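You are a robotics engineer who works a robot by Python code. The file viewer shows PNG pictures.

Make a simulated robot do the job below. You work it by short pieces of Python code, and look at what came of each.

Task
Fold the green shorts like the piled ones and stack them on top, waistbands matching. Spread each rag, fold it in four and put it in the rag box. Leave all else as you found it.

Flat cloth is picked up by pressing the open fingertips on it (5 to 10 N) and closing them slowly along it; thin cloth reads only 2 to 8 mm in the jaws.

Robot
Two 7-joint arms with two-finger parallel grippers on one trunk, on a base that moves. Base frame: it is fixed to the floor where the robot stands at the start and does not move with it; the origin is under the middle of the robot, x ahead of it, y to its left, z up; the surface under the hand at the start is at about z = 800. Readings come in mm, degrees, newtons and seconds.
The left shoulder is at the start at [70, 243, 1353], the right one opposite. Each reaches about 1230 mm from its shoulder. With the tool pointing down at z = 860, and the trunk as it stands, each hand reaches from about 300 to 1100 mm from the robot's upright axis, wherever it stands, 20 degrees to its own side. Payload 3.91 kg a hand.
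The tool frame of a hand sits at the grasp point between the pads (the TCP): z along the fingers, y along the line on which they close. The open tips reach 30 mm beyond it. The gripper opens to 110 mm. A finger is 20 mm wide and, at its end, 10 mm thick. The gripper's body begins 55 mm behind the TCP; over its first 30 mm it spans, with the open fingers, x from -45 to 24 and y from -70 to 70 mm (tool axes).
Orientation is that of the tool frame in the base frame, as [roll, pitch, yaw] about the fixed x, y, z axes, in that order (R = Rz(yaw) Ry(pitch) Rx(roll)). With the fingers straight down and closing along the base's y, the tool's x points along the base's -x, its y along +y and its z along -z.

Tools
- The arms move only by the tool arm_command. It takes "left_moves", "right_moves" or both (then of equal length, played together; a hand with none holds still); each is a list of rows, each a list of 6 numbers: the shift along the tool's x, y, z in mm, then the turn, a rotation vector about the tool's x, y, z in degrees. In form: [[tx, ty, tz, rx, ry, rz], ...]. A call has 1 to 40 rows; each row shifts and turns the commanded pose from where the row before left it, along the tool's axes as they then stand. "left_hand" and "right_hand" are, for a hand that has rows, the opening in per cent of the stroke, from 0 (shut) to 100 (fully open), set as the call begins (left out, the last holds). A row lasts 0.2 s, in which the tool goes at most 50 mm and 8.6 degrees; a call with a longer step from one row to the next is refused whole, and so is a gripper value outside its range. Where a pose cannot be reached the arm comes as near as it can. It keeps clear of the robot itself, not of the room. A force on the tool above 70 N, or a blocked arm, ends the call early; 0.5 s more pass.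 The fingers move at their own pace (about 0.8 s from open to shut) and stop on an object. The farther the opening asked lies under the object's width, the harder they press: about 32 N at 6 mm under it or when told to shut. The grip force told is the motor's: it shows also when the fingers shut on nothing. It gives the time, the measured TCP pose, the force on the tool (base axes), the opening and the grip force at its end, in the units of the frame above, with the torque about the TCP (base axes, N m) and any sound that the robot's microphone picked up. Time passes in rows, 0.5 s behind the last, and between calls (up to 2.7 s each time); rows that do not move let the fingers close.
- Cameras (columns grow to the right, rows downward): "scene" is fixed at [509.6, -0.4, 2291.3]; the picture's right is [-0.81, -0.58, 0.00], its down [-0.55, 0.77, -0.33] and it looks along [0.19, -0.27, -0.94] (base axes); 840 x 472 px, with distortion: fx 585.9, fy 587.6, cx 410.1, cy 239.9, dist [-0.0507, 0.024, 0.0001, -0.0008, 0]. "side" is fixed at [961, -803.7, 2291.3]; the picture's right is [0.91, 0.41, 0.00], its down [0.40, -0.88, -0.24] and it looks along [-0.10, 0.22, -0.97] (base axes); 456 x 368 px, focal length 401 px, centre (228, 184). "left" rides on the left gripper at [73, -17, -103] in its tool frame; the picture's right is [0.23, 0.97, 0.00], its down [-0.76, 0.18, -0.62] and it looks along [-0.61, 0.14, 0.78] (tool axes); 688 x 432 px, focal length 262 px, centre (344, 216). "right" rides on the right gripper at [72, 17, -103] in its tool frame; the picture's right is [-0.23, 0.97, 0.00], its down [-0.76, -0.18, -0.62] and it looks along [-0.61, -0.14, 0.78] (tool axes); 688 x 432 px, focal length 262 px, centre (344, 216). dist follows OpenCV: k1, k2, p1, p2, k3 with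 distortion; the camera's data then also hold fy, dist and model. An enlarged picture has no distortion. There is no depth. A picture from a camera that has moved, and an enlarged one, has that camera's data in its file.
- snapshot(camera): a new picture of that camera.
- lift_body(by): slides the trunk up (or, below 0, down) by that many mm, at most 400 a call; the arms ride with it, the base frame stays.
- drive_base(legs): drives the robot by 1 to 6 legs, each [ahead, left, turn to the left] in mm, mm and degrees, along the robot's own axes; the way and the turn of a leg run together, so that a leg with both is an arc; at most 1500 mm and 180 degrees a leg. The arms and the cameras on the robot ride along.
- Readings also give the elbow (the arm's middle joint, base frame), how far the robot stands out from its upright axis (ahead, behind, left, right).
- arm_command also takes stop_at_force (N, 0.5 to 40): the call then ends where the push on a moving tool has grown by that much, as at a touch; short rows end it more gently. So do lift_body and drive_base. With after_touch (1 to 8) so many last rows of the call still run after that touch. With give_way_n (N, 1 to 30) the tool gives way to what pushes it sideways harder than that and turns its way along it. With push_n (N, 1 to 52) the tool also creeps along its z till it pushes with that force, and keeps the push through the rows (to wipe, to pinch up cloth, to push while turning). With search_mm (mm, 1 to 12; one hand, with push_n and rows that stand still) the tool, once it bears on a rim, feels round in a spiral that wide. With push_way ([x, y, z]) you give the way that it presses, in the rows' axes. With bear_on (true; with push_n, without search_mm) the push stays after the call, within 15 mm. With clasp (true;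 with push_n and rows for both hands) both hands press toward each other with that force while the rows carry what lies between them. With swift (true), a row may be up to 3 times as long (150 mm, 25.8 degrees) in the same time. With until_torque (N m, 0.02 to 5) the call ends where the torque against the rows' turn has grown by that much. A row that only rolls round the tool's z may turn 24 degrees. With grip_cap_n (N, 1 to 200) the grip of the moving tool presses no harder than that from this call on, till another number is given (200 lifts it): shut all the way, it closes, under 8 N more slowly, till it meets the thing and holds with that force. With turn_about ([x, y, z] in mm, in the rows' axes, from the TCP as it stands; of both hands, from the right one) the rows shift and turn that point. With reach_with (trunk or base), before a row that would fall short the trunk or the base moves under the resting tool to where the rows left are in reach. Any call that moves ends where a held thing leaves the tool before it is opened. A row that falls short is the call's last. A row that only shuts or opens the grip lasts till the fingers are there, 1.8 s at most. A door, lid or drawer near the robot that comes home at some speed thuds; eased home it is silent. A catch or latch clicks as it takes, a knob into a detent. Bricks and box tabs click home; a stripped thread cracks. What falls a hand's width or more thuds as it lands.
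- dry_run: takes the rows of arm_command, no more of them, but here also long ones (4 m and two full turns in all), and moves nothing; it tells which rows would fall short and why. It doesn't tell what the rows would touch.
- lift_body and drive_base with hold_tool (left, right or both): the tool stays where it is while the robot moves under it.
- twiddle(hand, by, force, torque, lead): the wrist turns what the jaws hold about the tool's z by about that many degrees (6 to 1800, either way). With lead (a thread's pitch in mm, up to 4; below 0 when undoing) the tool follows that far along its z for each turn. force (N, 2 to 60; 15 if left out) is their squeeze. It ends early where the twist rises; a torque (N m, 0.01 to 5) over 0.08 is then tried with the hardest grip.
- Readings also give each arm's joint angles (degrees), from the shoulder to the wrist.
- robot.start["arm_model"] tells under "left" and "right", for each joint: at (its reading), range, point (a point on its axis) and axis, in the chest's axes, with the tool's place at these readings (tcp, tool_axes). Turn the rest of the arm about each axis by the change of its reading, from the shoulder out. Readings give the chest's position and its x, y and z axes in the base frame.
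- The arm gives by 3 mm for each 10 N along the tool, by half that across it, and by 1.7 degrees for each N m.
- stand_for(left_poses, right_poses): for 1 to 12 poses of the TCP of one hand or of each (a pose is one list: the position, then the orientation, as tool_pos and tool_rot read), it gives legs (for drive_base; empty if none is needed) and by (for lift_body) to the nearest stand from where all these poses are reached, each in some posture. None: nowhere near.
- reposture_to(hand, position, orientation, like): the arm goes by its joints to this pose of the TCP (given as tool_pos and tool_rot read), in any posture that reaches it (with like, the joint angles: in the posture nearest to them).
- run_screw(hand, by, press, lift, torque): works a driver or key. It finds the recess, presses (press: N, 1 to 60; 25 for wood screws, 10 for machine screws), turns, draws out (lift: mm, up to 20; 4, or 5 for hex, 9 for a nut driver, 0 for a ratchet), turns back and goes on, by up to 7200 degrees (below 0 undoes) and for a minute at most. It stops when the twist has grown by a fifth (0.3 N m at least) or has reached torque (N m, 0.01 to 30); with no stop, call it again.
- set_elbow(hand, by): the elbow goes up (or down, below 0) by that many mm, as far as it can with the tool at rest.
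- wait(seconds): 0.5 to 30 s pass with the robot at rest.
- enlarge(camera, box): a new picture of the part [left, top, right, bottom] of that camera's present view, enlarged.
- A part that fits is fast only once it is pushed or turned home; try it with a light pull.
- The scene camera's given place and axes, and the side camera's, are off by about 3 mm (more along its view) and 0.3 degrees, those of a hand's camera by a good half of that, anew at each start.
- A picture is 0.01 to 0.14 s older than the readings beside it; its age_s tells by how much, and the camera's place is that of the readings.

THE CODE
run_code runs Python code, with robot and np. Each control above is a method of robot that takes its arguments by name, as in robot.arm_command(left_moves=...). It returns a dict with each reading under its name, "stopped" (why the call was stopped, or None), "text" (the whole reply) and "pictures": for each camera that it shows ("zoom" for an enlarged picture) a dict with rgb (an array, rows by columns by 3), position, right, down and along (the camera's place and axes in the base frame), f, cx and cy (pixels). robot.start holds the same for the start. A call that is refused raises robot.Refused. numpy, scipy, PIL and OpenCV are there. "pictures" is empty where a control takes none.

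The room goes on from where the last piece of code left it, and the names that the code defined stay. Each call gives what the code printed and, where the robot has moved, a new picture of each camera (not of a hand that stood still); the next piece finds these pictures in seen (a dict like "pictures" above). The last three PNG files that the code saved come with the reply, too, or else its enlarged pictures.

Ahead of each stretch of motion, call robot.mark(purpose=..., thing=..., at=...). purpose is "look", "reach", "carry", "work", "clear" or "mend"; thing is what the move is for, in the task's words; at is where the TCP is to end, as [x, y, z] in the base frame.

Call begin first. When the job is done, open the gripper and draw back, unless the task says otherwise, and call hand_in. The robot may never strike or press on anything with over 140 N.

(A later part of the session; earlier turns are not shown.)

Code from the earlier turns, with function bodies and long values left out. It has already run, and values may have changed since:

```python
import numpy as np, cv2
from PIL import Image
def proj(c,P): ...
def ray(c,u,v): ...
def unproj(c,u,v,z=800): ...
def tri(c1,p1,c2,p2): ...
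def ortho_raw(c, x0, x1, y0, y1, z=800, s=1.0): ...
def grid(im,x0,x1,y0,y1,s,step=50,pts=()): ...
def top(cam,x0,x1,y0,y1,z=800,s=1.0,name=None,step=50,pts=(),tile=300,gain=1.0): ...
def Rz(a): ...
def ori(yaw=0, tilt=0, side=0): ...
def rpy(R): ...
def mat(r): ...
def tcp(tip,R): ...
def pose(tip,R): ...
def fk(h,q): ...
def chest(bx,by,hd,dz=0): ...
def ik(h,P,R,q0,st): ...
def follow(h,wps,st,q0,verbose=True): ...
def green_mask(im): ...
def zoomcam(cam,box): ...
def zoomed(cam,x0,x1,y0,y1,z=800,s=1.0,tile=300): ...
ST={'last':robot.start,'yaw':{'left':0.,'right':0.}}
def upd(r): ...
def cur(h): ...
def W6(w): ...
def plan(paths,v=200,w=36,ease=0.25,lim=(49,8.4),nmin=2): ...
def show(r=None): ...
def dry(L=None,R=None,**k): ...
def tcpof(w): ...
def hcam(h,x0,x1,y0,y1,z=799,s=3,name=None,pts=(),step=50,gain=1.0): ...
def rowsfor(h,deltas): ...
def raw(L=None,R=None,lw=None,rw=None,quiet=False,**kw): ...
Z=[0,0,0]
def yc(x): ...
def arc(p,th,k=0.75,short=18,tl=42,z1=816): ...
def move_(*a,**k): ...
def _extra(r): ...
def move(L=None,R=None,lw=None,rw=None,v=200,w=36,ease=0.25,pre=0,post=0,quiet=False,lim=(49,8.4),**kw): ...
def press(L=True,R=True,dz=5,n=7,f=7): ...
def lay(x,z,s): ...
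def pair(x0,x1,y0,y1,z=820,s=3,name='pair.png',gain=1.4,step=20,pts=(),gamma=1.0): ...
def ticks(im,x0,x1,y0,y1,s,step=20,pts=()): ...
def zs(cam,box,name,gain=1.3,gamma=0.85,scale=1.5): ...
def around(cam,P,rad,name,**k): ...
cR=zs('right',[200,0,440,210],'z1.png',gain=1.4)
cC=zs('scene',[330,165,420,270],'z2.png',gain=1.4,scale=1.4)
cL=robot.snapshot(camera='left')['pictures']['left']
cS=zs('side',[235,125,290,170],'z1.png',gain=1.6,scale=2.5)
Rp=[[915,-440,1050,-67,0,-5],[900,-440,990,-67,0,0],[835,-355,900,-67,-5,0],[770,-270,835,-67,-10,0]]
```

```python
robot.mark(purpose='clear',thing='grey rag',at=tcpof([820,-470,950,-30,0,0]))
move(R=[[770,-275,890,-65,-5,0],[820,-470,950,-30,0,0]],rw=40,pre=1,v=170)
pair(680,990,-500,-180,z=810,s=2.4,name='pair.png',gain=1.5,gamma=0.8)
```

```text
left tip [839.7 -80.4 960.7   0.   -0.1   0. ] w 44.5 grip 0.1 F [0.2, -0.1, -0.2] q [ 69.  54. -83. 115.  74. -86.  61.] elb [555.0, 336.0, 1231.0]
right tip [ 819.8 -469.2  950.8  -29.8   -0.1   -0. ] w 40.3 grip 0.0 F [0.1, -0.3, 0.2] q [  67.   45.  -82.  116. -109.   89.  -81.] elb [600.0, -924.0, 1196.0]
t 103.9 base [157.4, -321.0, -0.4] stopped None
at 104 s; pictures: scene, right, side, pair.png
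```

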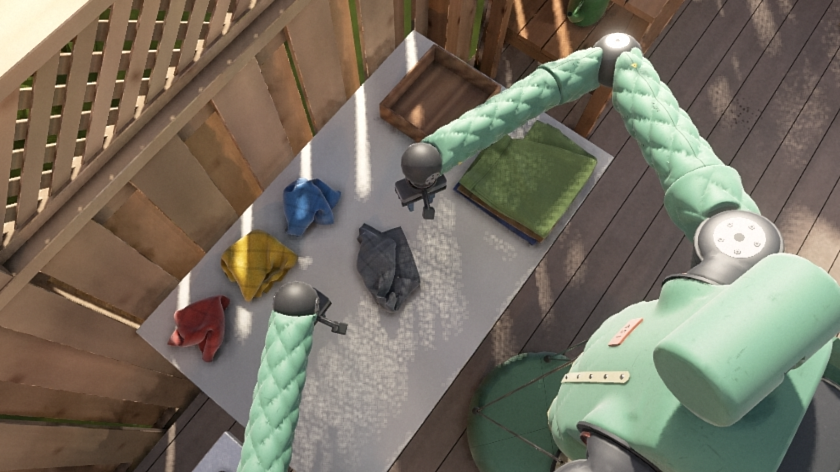

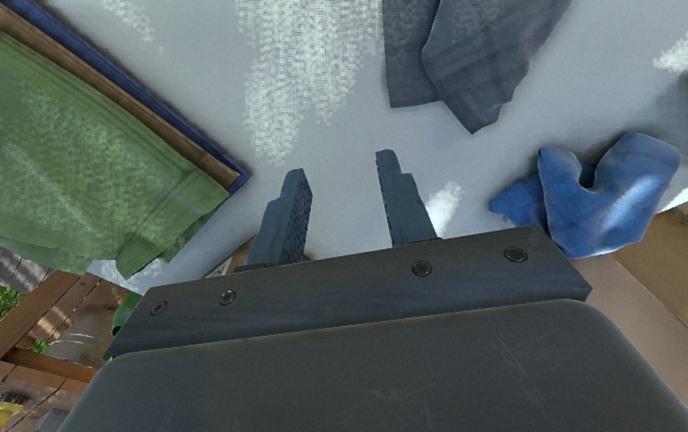

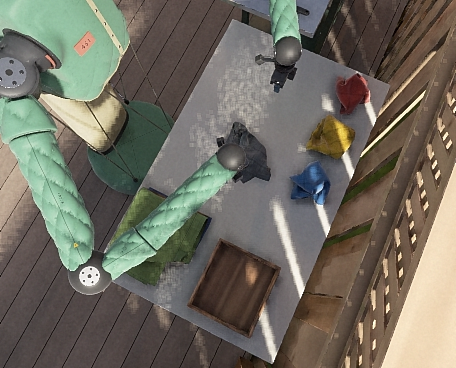

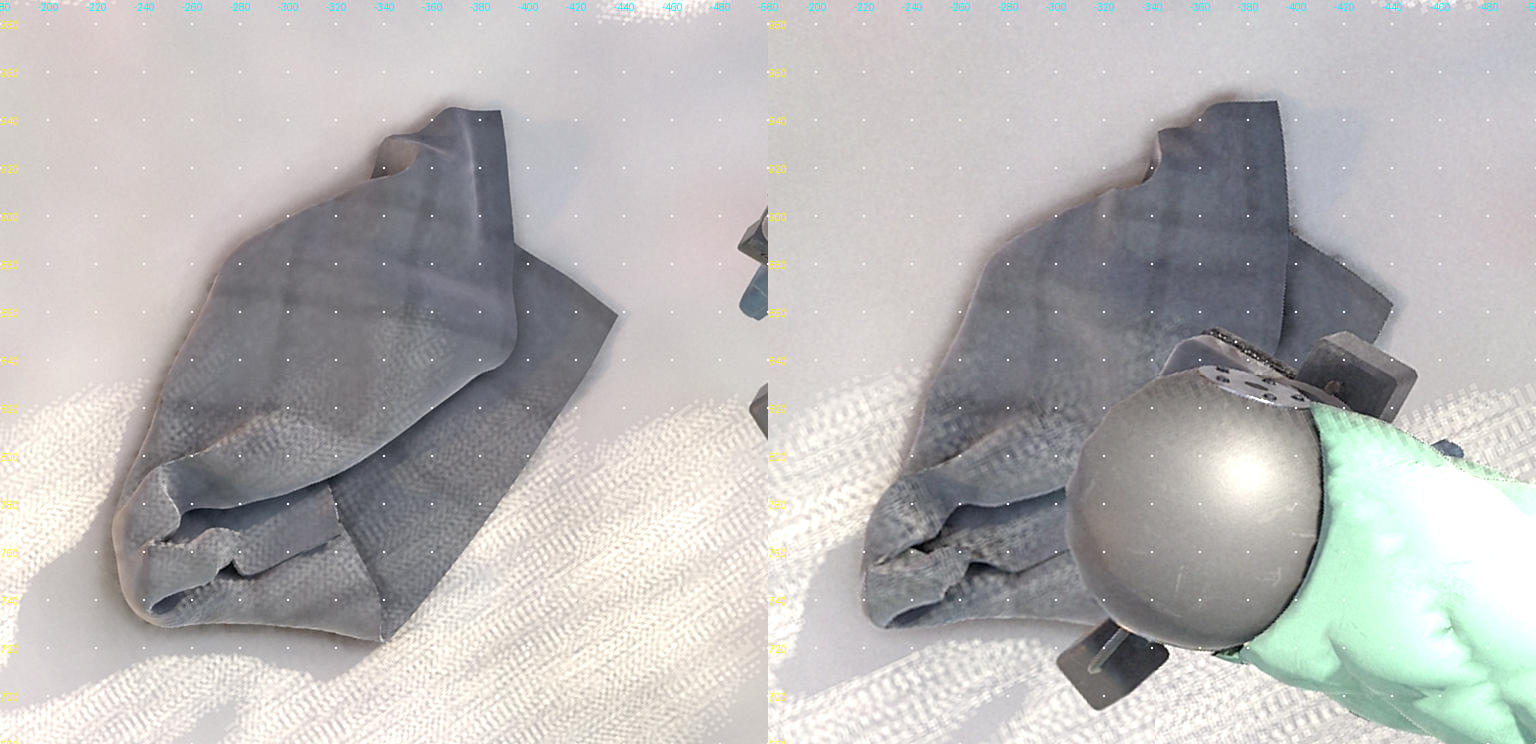

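```python
robot.mark(purpose='reach',thing='grey rag',at=tcpof([928.5,-378,802,55]))
Lp=[[900,-260,940,30,0,0],[926,-370,865,52,0,0],[928.5,-378,815,55,0,0]]
Rp=[[790,-530,965,-75,0,0],[770,-560,965,-110,0,0],[770,-560,960,-120,0,0]]
dry(L=Lp,R=Rp,v=200,w=40)
follow('left',[(p[:3],ori(*p[3:])) for p in Lp],(157.4,-321,-0.4,0),ST['last']['left_joint angles'])
```

```text
14 every row is in reach
left [ 900 -260  940] q [ 69.  33. -84. 101.  72. -88.  97.] err 0.0 0.0 elb [ 674.  185. 1190.]
left [ 926 -370  865] q [ 66.  21. -85.  88.  68. -85. 119.] err 0.0 0.0 elb [ 704.   75. 1143.]
left [ 928. -378.  815.] q [ 64.  19. -87.  84.  66. -82. 121.] err 0.0 0.0 elb [ 700.   59. 1122.]
at 104 s; pictures: scene, side
```

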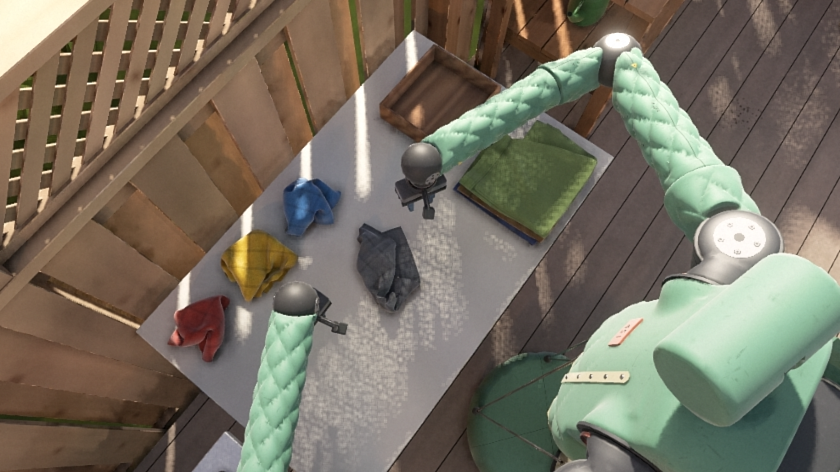

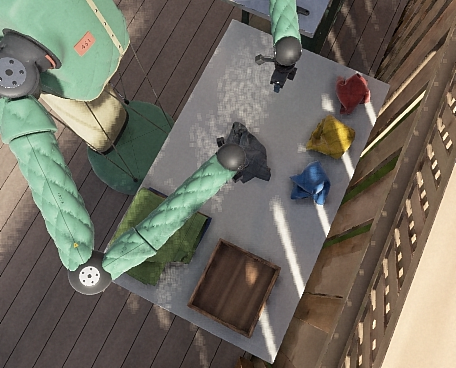

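```python
c=robot.snapshot(camera='right')['pictures']['right']
print(unproj(c,472.5,134,802),unproj(c,389.5,107.5,802))
Lp[-1][2]=822
move(L=Lp,R=Rp,lw=32,rw=32,v=200,w=40)
def feet(h,w=None,P=None):
    p=cur(h) if P is None else W6(P); R=ori(*p[3:]); w=ST['last'][h+'_width'] if w is None else w
    return [p[:3]+a*R[:,0]+b*R[:,1] for a in (-10,10) for b in (-w/2-10,-w/2,w/2,w/2+10)]
hcam('left',860,1000,-450,-310,z=802,s=6,pts=feet('left'),step=20,gain=1.4);
```

```text
[ 942.25 -389.44  802.  ] [ 856.96 -439.47  802.  ]
left tip [ 928.1 -378.2  822.2   55.1   -0.1   -0.2] w 31.7 grip 0.0 F [0.1, 0.1, 0.0] q [ 62.  20. -83.  86.  63. -85. 122.] elb [690.0, 65.0, 1108.0]
right tip [ 770.3 -559.6  959.9 -120.    -0.1   -0. ] w 32.3 grip 0.2 F [-0.2, -0.3, 0.2] q [  58.   56.  -72.  124. -110.   92.    5.] elb [513.0, -993.0, 1185.0]
t 107.9 base [157.4, -321.0, -0.4] stopped None
at 108 s; pictures: scene, right, left, side, h_left.png
```

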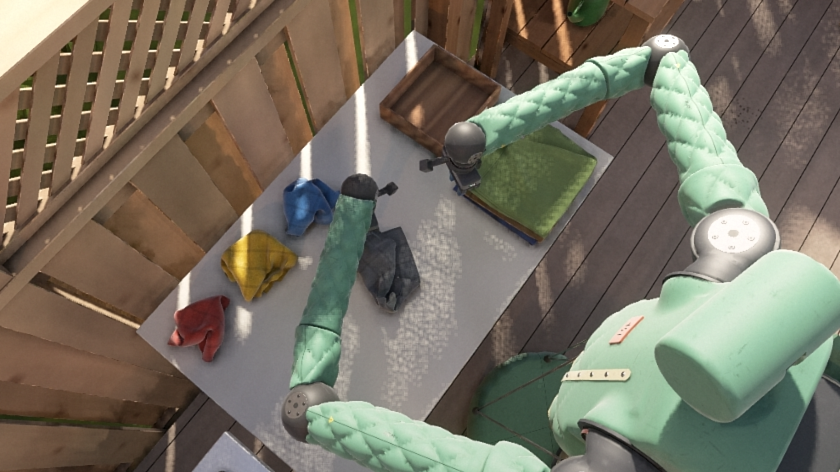

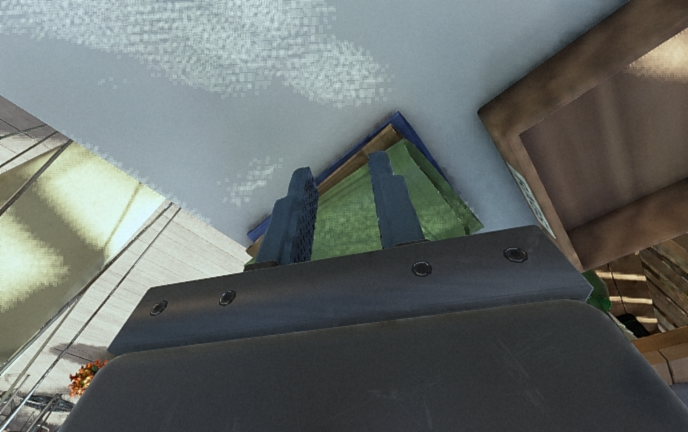

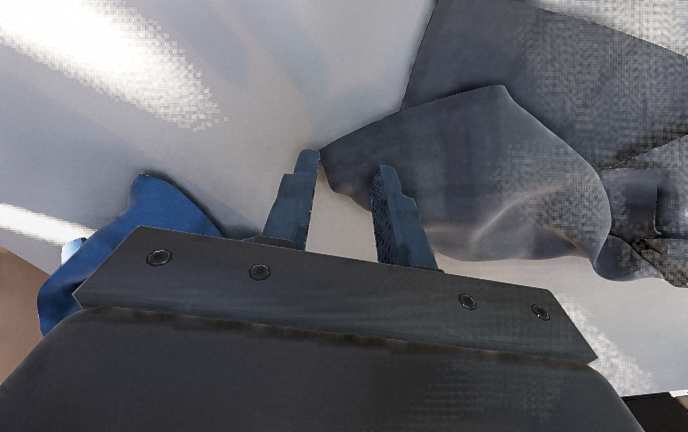

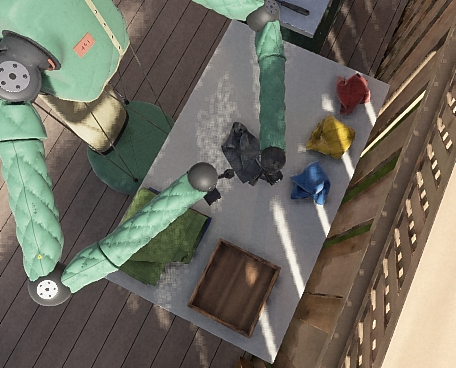

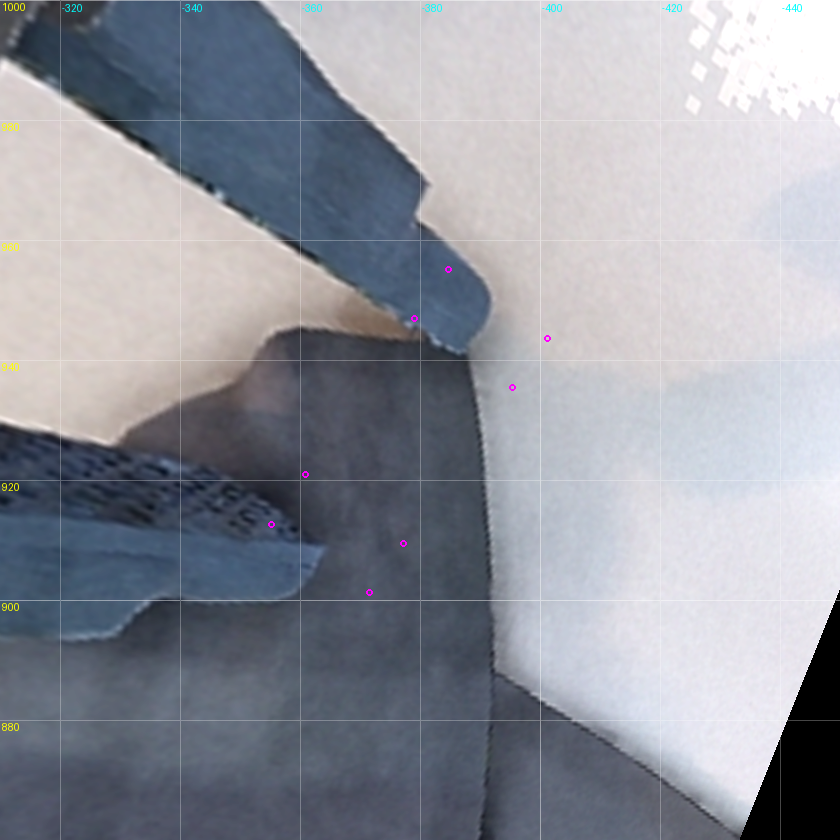

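```python
def pinch(L=None,R=None,f=7,n=5,cap=7.9,shiftL=None,shiftR=None,quiet=False):
    # L/R: pose a few mm above the cloth; then press, close slowly, firm up
    if L is not None or R is not None:
        move(L=None if L is None else [L],R=None if R is None else [R],v=60,quiet=True)
    rows=[[0,0,-2]]+[Z]*n
    raw(L=rows if L is not None else None,R=rows if R is not None else None,push_n=f,quiet=True)
    print('pressed',[(h,cur(h)[2].round(1),ST['last'][h+'_ft_force']) for h,p in (('left',L),('right',R)) if p is not None])
    def sh(s): return [Z]*2 if (shiftL is None and shiftR is None) else [list(np.array(s if s is not None else Z)/4)]*4
    raw(L=sh(shiftL) if L is not None else None,R=sh(shiftR) if R is not None else None,lw=0 if L is not None else None,rw=0 if R is not None else None,push_n=f,grip_cap_n=cap,quiet=quiet)
pinch(L=[924.5,-375.5,808,55,0,-2])
c=zs('left',[240,80,460,240],'z1.png',gain=1.5)
```

```text
pressed [('left', np.float64(802.0), [-1.0, -1.0, 7.9])]
left tip [ 924.5 -375.   801.8   54.8    0.1   -1.8] w 0.0 grip 22.2 F [1.1, -0.3, 7.7] q [ 60.  19. -83.  84.  63. -85. 120.] elb [686.0, 60.0, 1098.0]
right tip [ 770.2 -559.5  960.1 -120.    -0.1   -0. ] w 32.3 grip 0.1 F [-0.1, -0.4, 0.2] q [  58.   56.  -72.  124. -110.   92.    4.] elb [514.0, -992.0, 1185.0]
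t 112.9 base [157.4, -321.0, -0.4] stopped None
at 113 s; pictures: scene, left, side, z1.png
```

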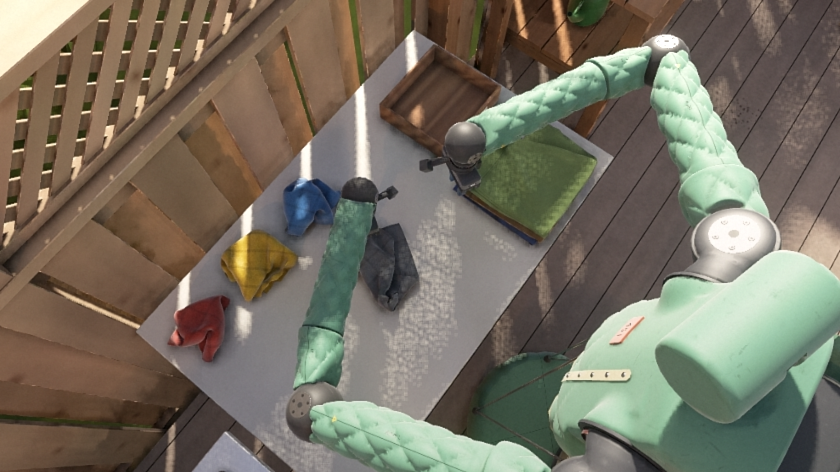

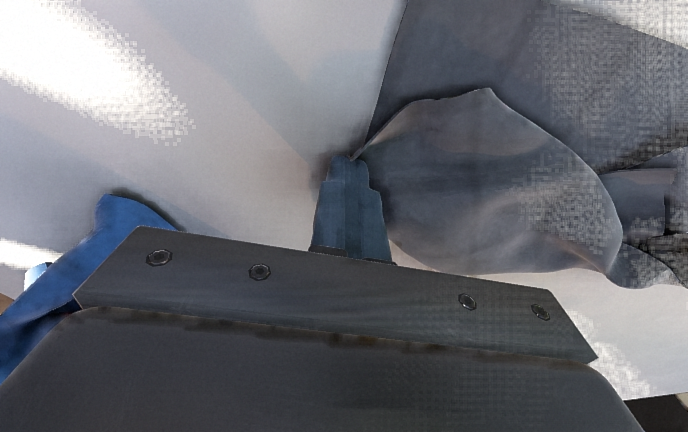

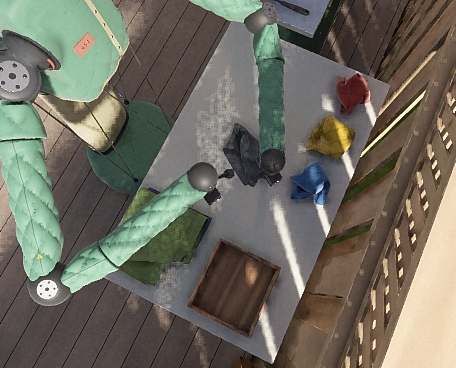

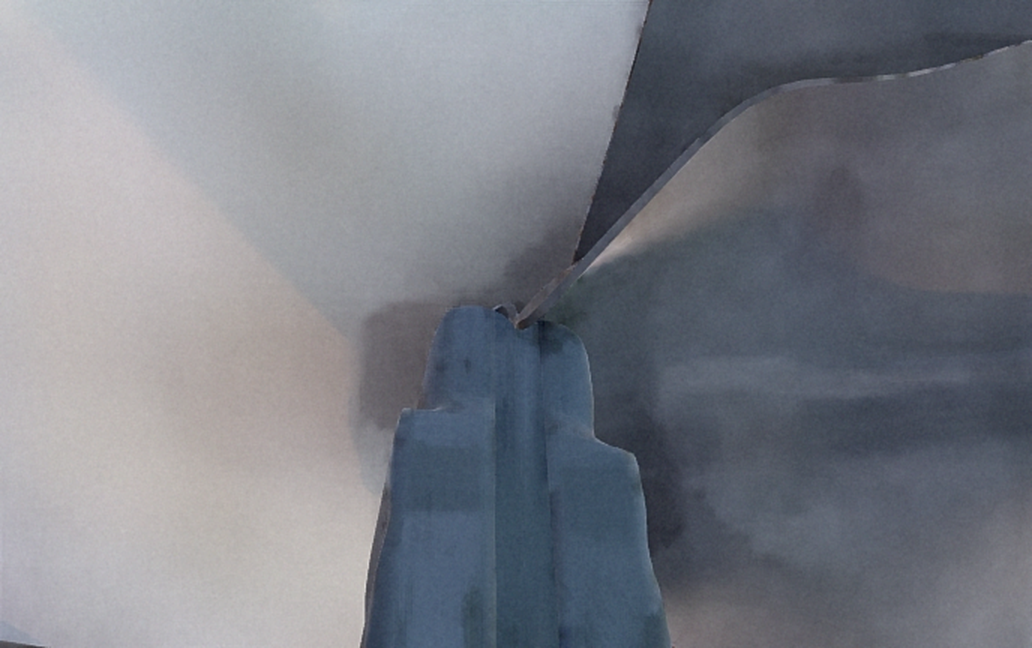

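```python
robot.mark(purpose='work',thing='grey rag',at=tcpof([950,-240,900,-40,0,0]))
move(L=[[926,-362,850,42,0,0]],v=100,lw=0,grip_cap_n=200)
c=zs('left',[200,40,560,270],'z1.png',gain=1.5)
```

```text
left tip [ 926.2 -361.4  847.4   42.1    0.    -0.2] w 0.0 grip 22.8 F [-0.2, -0.1, -0.1] q [ 63.  22. -83.  89.  65. -86. 109.] elb [691.0, 85.0, 1123.0]
right tip [ 770.3 -559.8  960.  -120.    -0.1   -0. ] w 32.3 grip 0.1 F [0.2, -0.3, -0.1] q [  58.   56.  -72.  124. -110.   92.    4.] elb [513.0, -993.0, 1185.0]
t 114.0 base [157.4, -321.0, -0.4] stopped None
at 114 s; pictures: scene, left, side, z1.png
```

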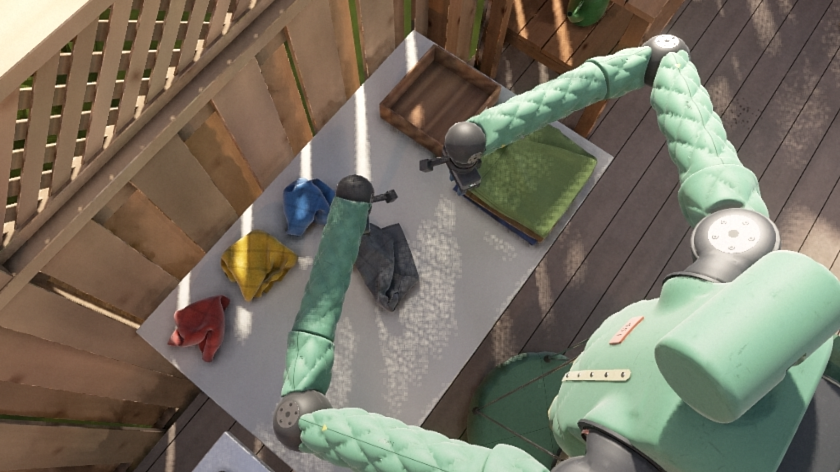

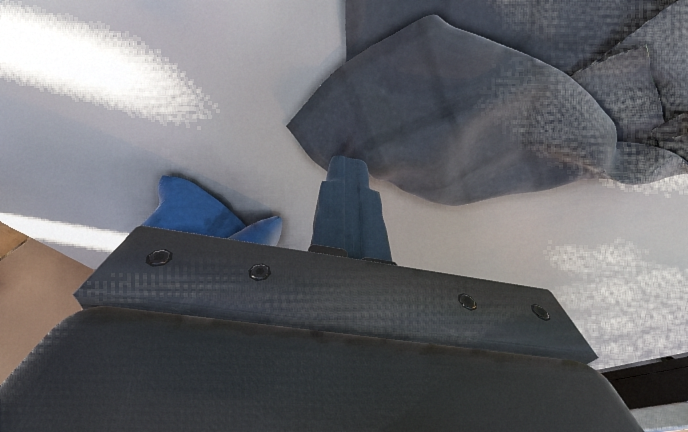

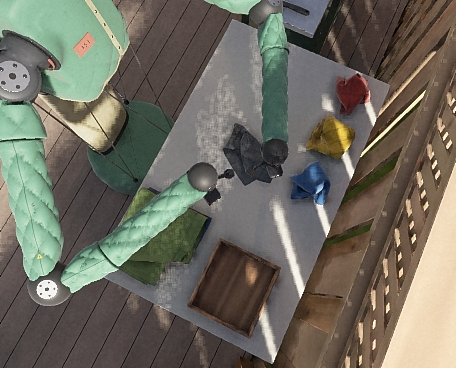

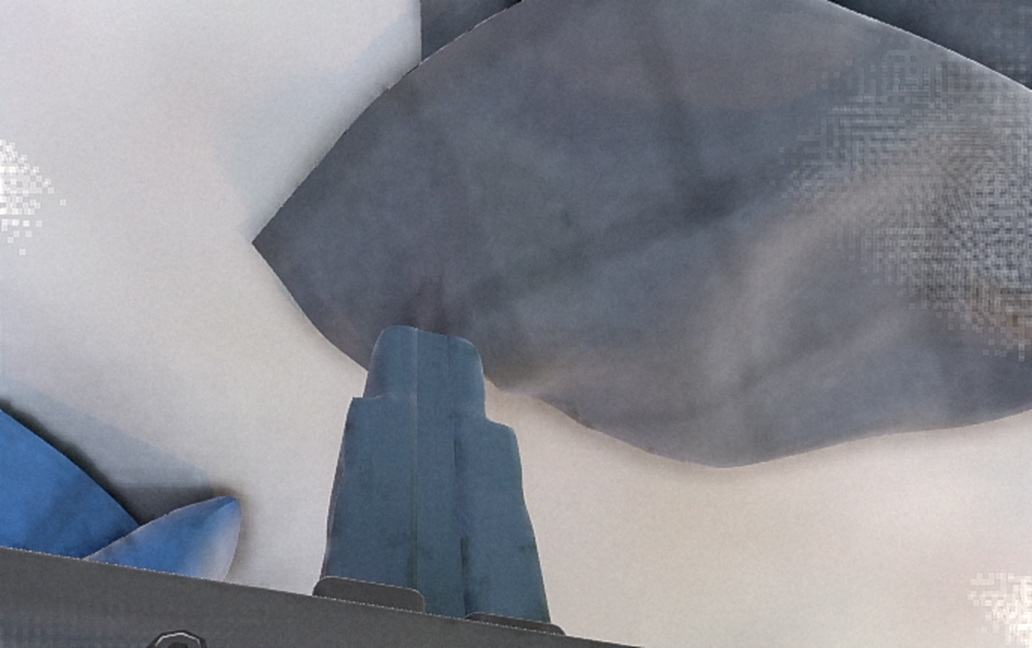

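```python
hcam('left',800,1000,-480,-280,z=803,s=4.5,step=20,gain=1.4);
pair(700,1000,-500,-200,z=805,s=2.5,name='pair.png',gain=1.5,gamma=0.8)
```

```text
at 114 s; pictures: h_left.png, pair.png
```

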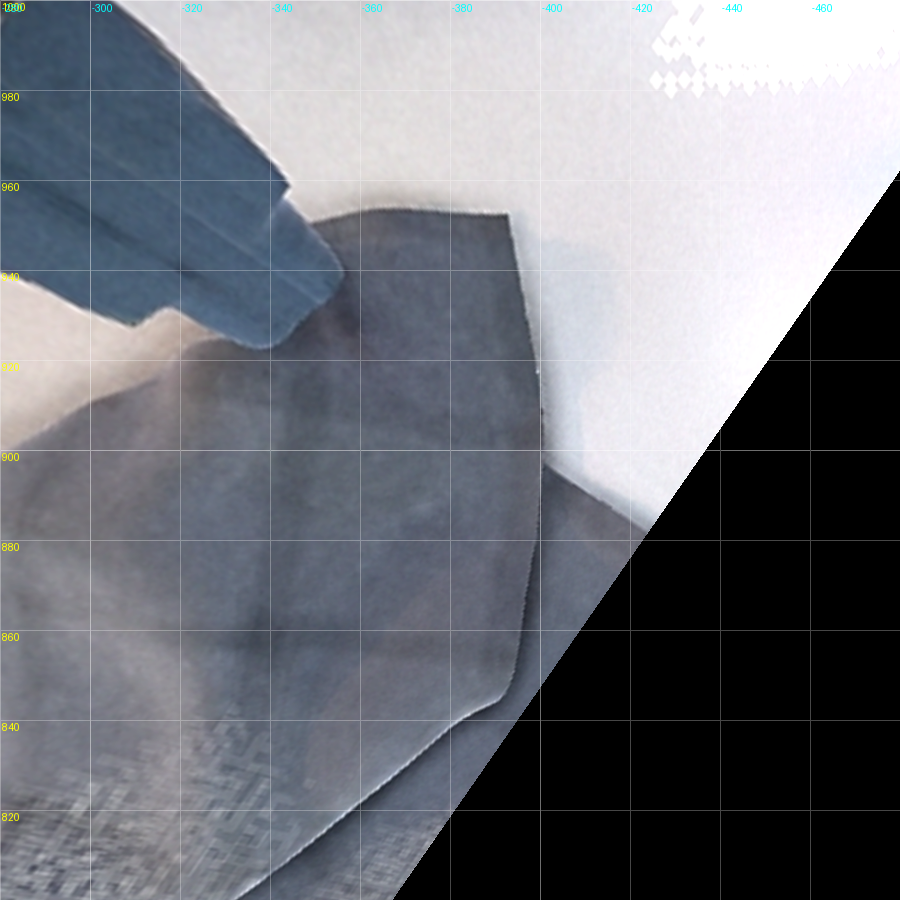

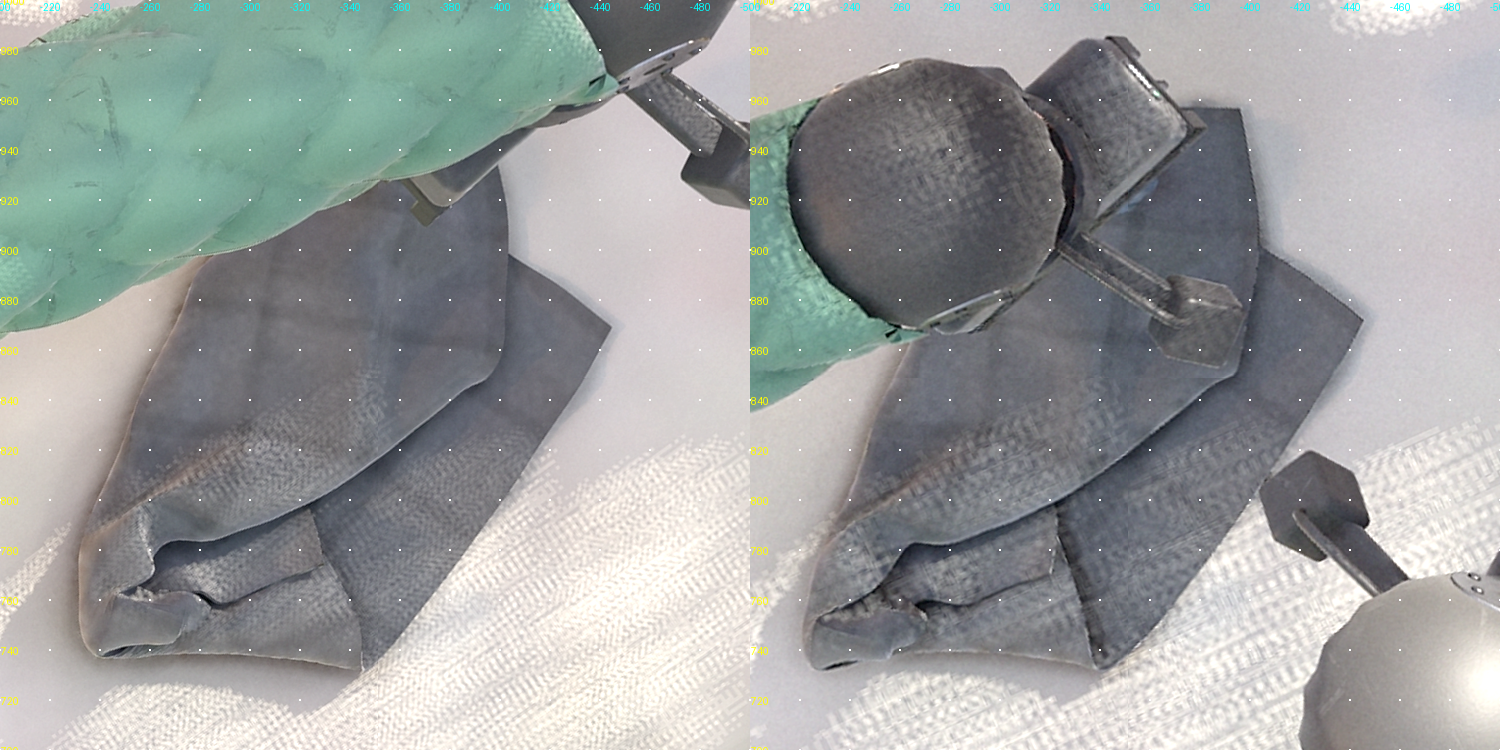

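```python
robot.mark(purpose='mend',thing='grey rag',at=tcpof([931,-373.5,802,-42]))
move(L=[[930,-372,835,-25,0,0],[931,-373.5,810,-42,0,0]],R=[[785,-550,960,-90,0,0],[790,-545,955,-80,0,0]],lw=44,rw=44,v=100,w=40,quiet=True)
def pinch(L=False,R=False,f=7,n=5,cap=7.9,dz=4,shiftL=None,shiftR=None,quiet=False):
    rows=[[0,0,-dz]]+[Z]*n
    raw(L=rows if L else None,R=rows if R else None,push_n=f,quiet=True)
    print('pressed',[(h,cur(h)[2].round(1),ST['last'][h+'_ft_force']) for h,p in (('left',L),('right',R)) if p])
    def sh(s): return [Z]*2 if (shiftL is None and shiftR is None) else [list(np.array(s if s is not None else Z)/4)]*4
    raw(L=sh(shiftL) if L else None,R=sh(shiftR) if R else None,lw=0 if L else None,rw=0 if R else None,push_n=f,grip_cap_n=cap,quiet=quiet)
pinch(L=True)
c=zs('left',[240,80,460,240],'z1.png',gain=1.5)
```

```text
pressed [('left', np.float64(802.0), [-0.5, 0.0, 7.1])]
left tip [ 931.1 -374.8  802.1  -42.1    0.     0.3] w 3.5 grip 13.4 F [-0.5, -1.0, 6.8] q [ 68.  20. -94.  85.  70. -77.  26.] elb [710.0, 65.0, 1151.0]
right tip [ 789.6 -545.1  955.1  -79.9    0.    -0. ] w 44.5 grip 0.0 F [-0.4, -0.5, -0.1] q [  61.   54.  -76.  121. -110.   90.  -35.] elb [535.0, -979.0, 1191.0]
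t 121.7 base [157.4, -321.0, -0.4] stopped None
at 122 s; pictures: scene, right, left, side, z1.png
```

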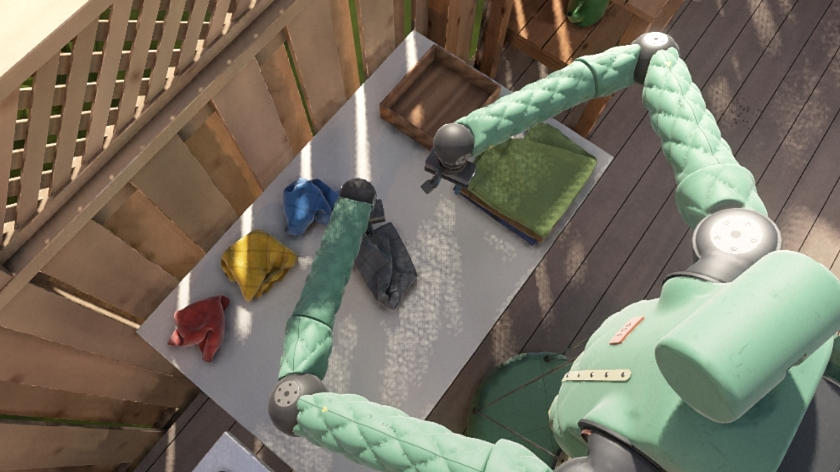

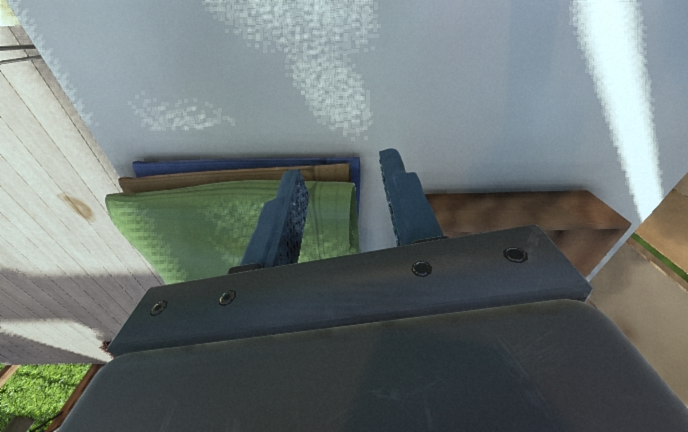

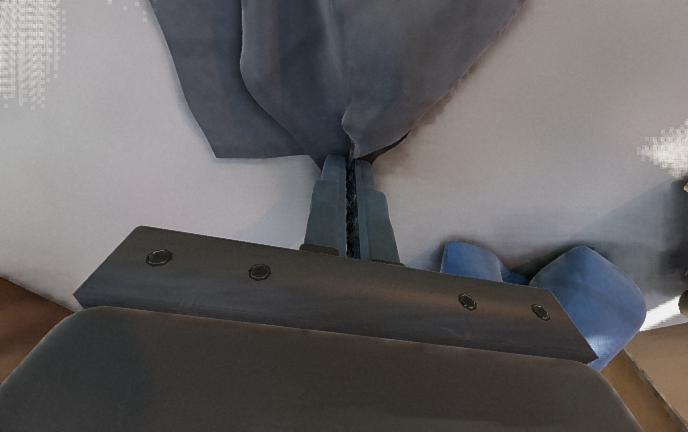

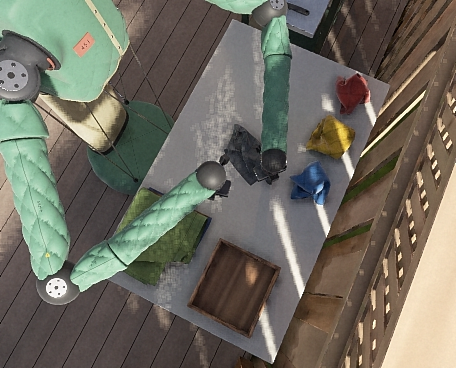

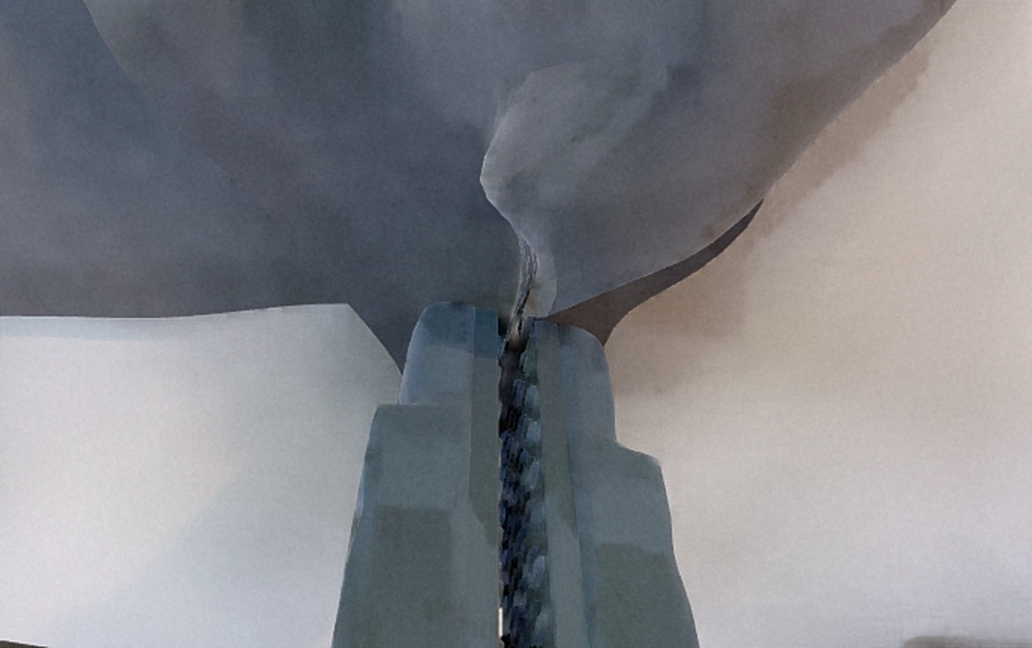

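```python
robot.mark(purpose='work',thing='grey rag',at=tcpof([925,-220,885,-110,-10,0]))
move(L=[[930,-350,860,-58,0,0],[930,-290,895,-85,-5,0],[925,-220,885,-112,-10,0]],v=110,w=35,lw=0,grip_cap_n=200)
pair(680,1000,-500,-140,z=805,s=2.1,name='pair.png',gain=1.5,gamma=0.8)
```

```text
OFF left [-1.1  1.4 -3.1  0.2  0.3 -0.1]
left tip [ 923.9 -218.6  881.9 -111.8   -9.7   -0.1] w 2.9 grip 12.1 F [0.2, -0.7, -0.2] q [ 73.  38. -93.  97.  82. -72. -53.] elb [657.0, 224.0, 1218.0]
right tip [ 789.8 -545.   954.9  -79.9    0.    -0. ] w 44.5 grip 0.0 F [-0.1, -0.3, 0.2] q [  61.   54.  -76.  121. -110.   90.  -35.] elb [534.0, -980.0, 1191.0]
t 124.9 base [157.4, -321.0, -0.4] stopped None
at 125 s; pictures: scene, left, side, pair.png
```

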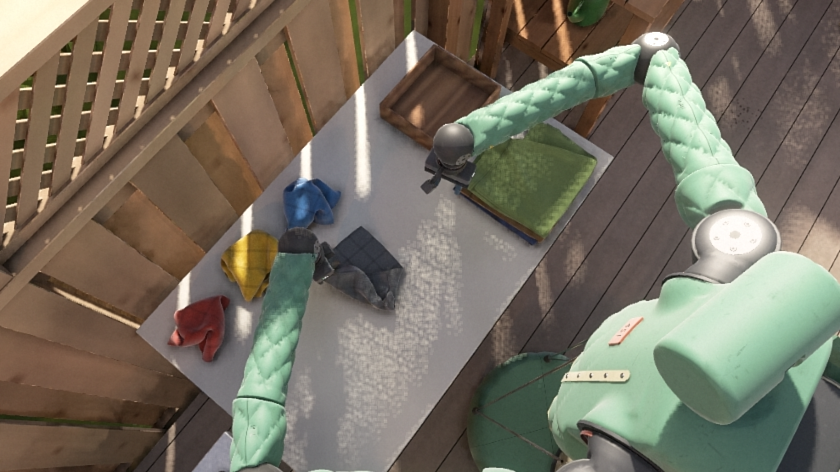

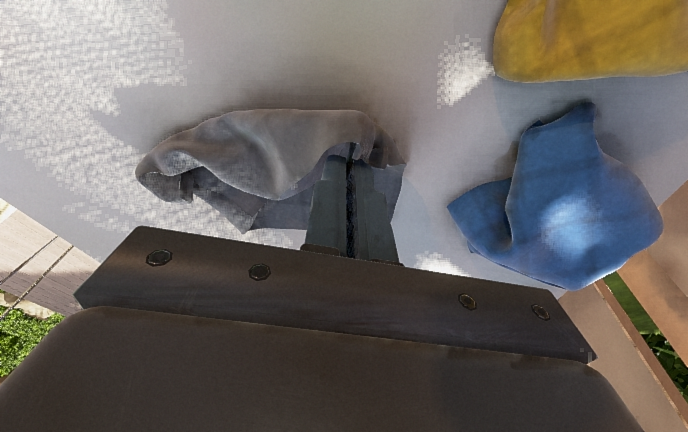

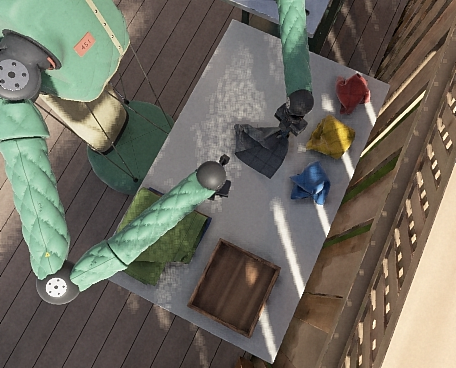

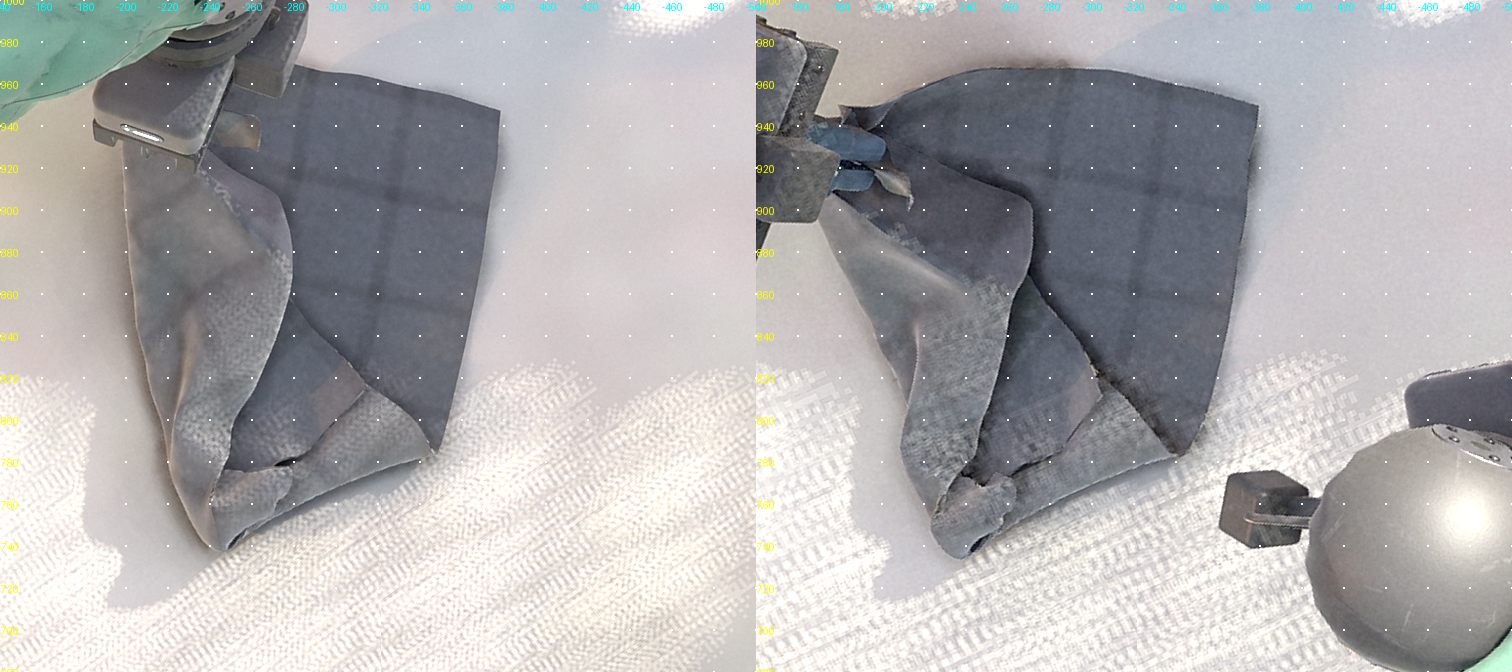

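```python
robot.mark(purpose='reach',thing='grey rag',at=tcpof([930,-354,802,-55]))
Lp=[[924,-218,884,-120,-18,0],[924,-218,884,-125,-25,0],[924,-218,884,-125,-25,0]]
Rp=[[880,-420,900,-65,0,0],[928,-357,845,-55,0,0],[930,-354,820,-55,0,0]]
dry(L=Lp,R=Rp,v=170)
move(L=Lp,R=Rp,v=170,rw=44)
hcam('right',860,1000,-430,-290,z=802,s=6,pts=feet('right'),step=20,gain=1.4);
```

```text
9 every row is in reach
left tip [ 923.6 -219.3  883.7 -125.3  -25.3   -0.3] w 2.9 grip 12.1 F [-0.3, -0.4, -0.4] q [ 69.  39. -88.  91.  98. -72. -78.] elb [645.0, 229.0, 1195.0]
right tip [ 930.  -355.5  820.1  -55.2    0.    -0. ] w 44.5 grip 0.0 F [-0.4, -0.2, 0.3] q [  62.   27.  -83.   91. -116.   84.  -62.] elb [665.0, -782.0, 1119.0]
t 127.8 base [157.4, -321.0, -0.4] stopped None
at 128 s; pictures: scene, right, left, side, h_right.png
```

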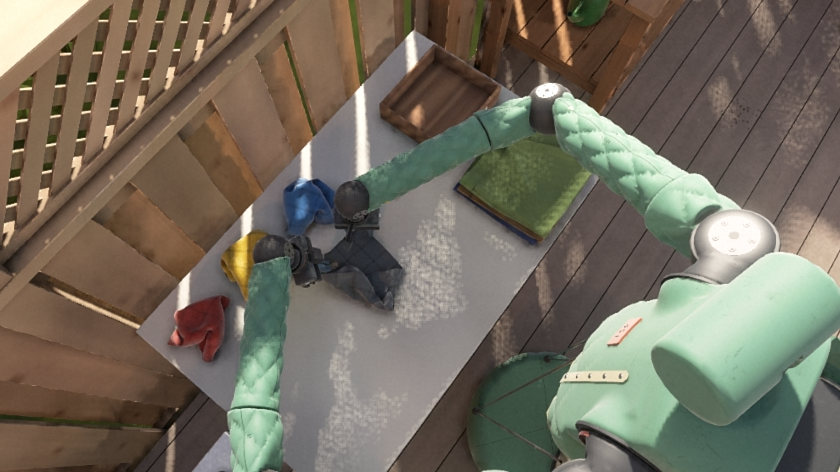

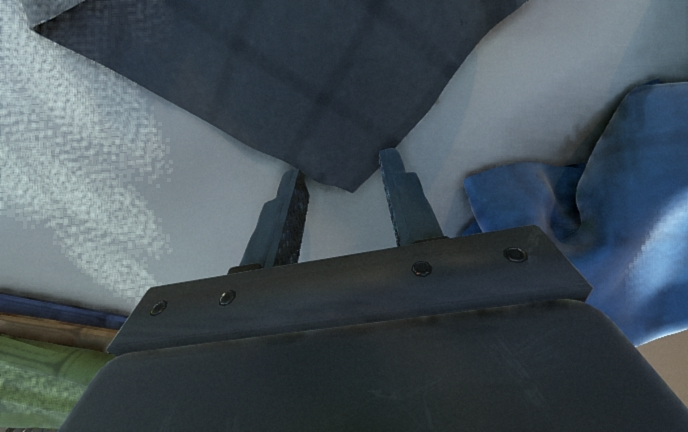

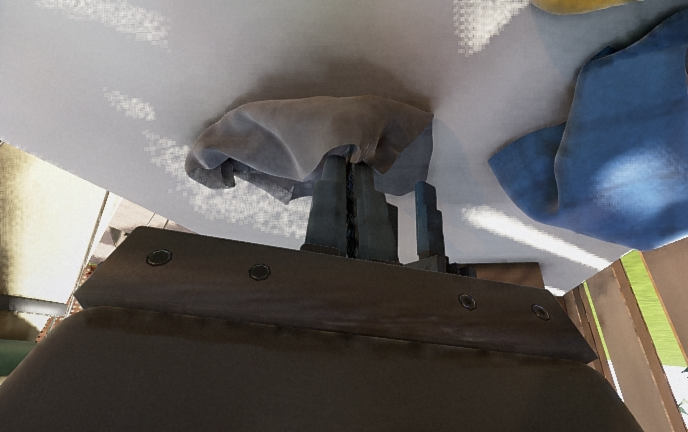

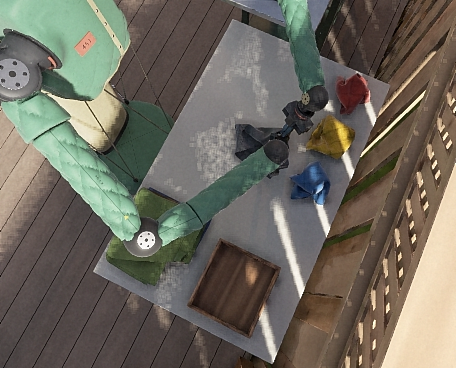

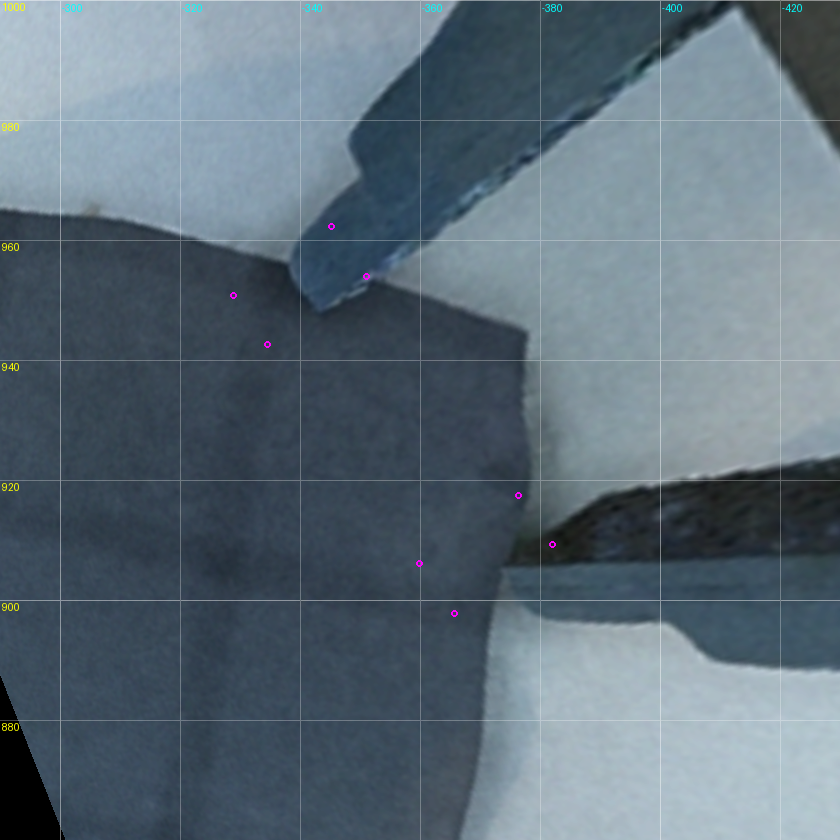

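```python
move(R=[[929.5,-354.5,809,-55,0,0]],v=60,quiet=True)
pinch(R=True,quiet=True); print(ST['last']['right_width'],ST['last']['right_grip_force'])
if ST['last']['right_width']>1.5:
    robot.mark(purpose='work',thing='grey rag',at=tcpof([720,-390,1110,-50,15,0]))
    Lp=[[900,-212,915,-125,-25,0],[810,-205,1010,-122,-25,0],[720,-205,1110,-120,-25,0]]
    Rp=[[905,-365,885,-55,0,0],[812,-380,1005,-52,0,0],[720,-385,1110,-50,0,-5]]
    dry(L=Lp,R=Rp,v=150)
```

```text
pressed [('right', np.float64(801.5), [-1.2, -1.5, 7.3])]
2.6 8.2
13 every row is in reach
at 134 s; pictures: scene, right, side
```

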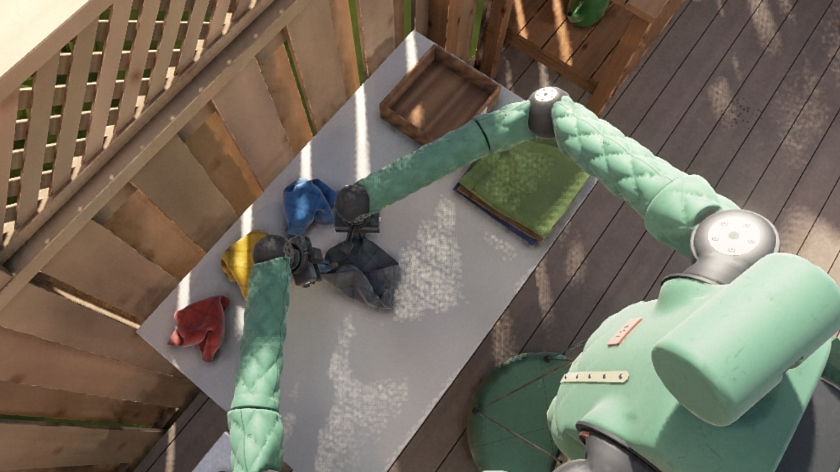

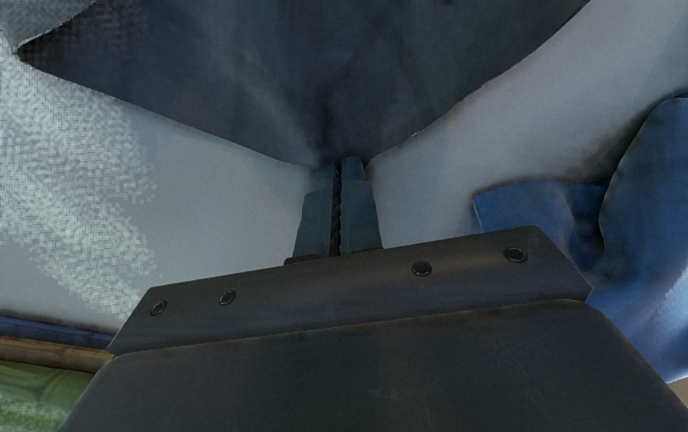

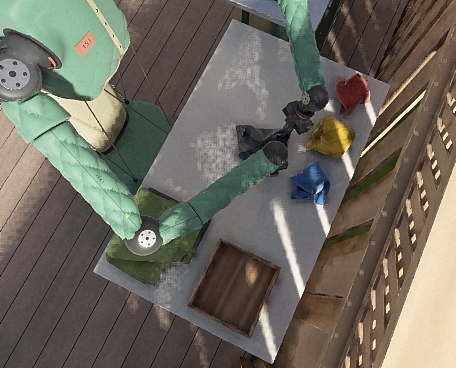

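```python
move(L=Lp,R=Rp,v=150,lw=0,rw=0,grip_cap_n=30,pre=1)
cC=around('scene',[[720,-205,1110],[720,-385,1110],[720,-300,830]],90,'z1.png',gain=1.4,scale=1.3)
cS=around('side',[[720,-205,1110],[720,-385,1110],[720,-300,830]],90,'z2.png',gain=1.4,scale=2)
```

```text
left tip [ 719.2 -205.6 1110.  -120.   -25.1    0. ] w 2.9 grip 12.2 F [-0.4, -0.3, -0.3] q [ 80.  54. -83. 127. 103. -76. -50.] elb [569.0, 339.0, 1296.0]
right tip [ 720.5 -385.  1108.1  -49.8    0.    -4.8] w 2.2 grip 32.2 F [-0.3, -0.2, 0.0] q [  72.   40.  -73.  131. -101.  100.  -42.] elb [646.0, -885.0, 1226.0]
t 137.1 base [157.4, -321.0, -0.4] stopped None
at 138 s; pictures: scene, right, left, side, z1.png, z2.png
```

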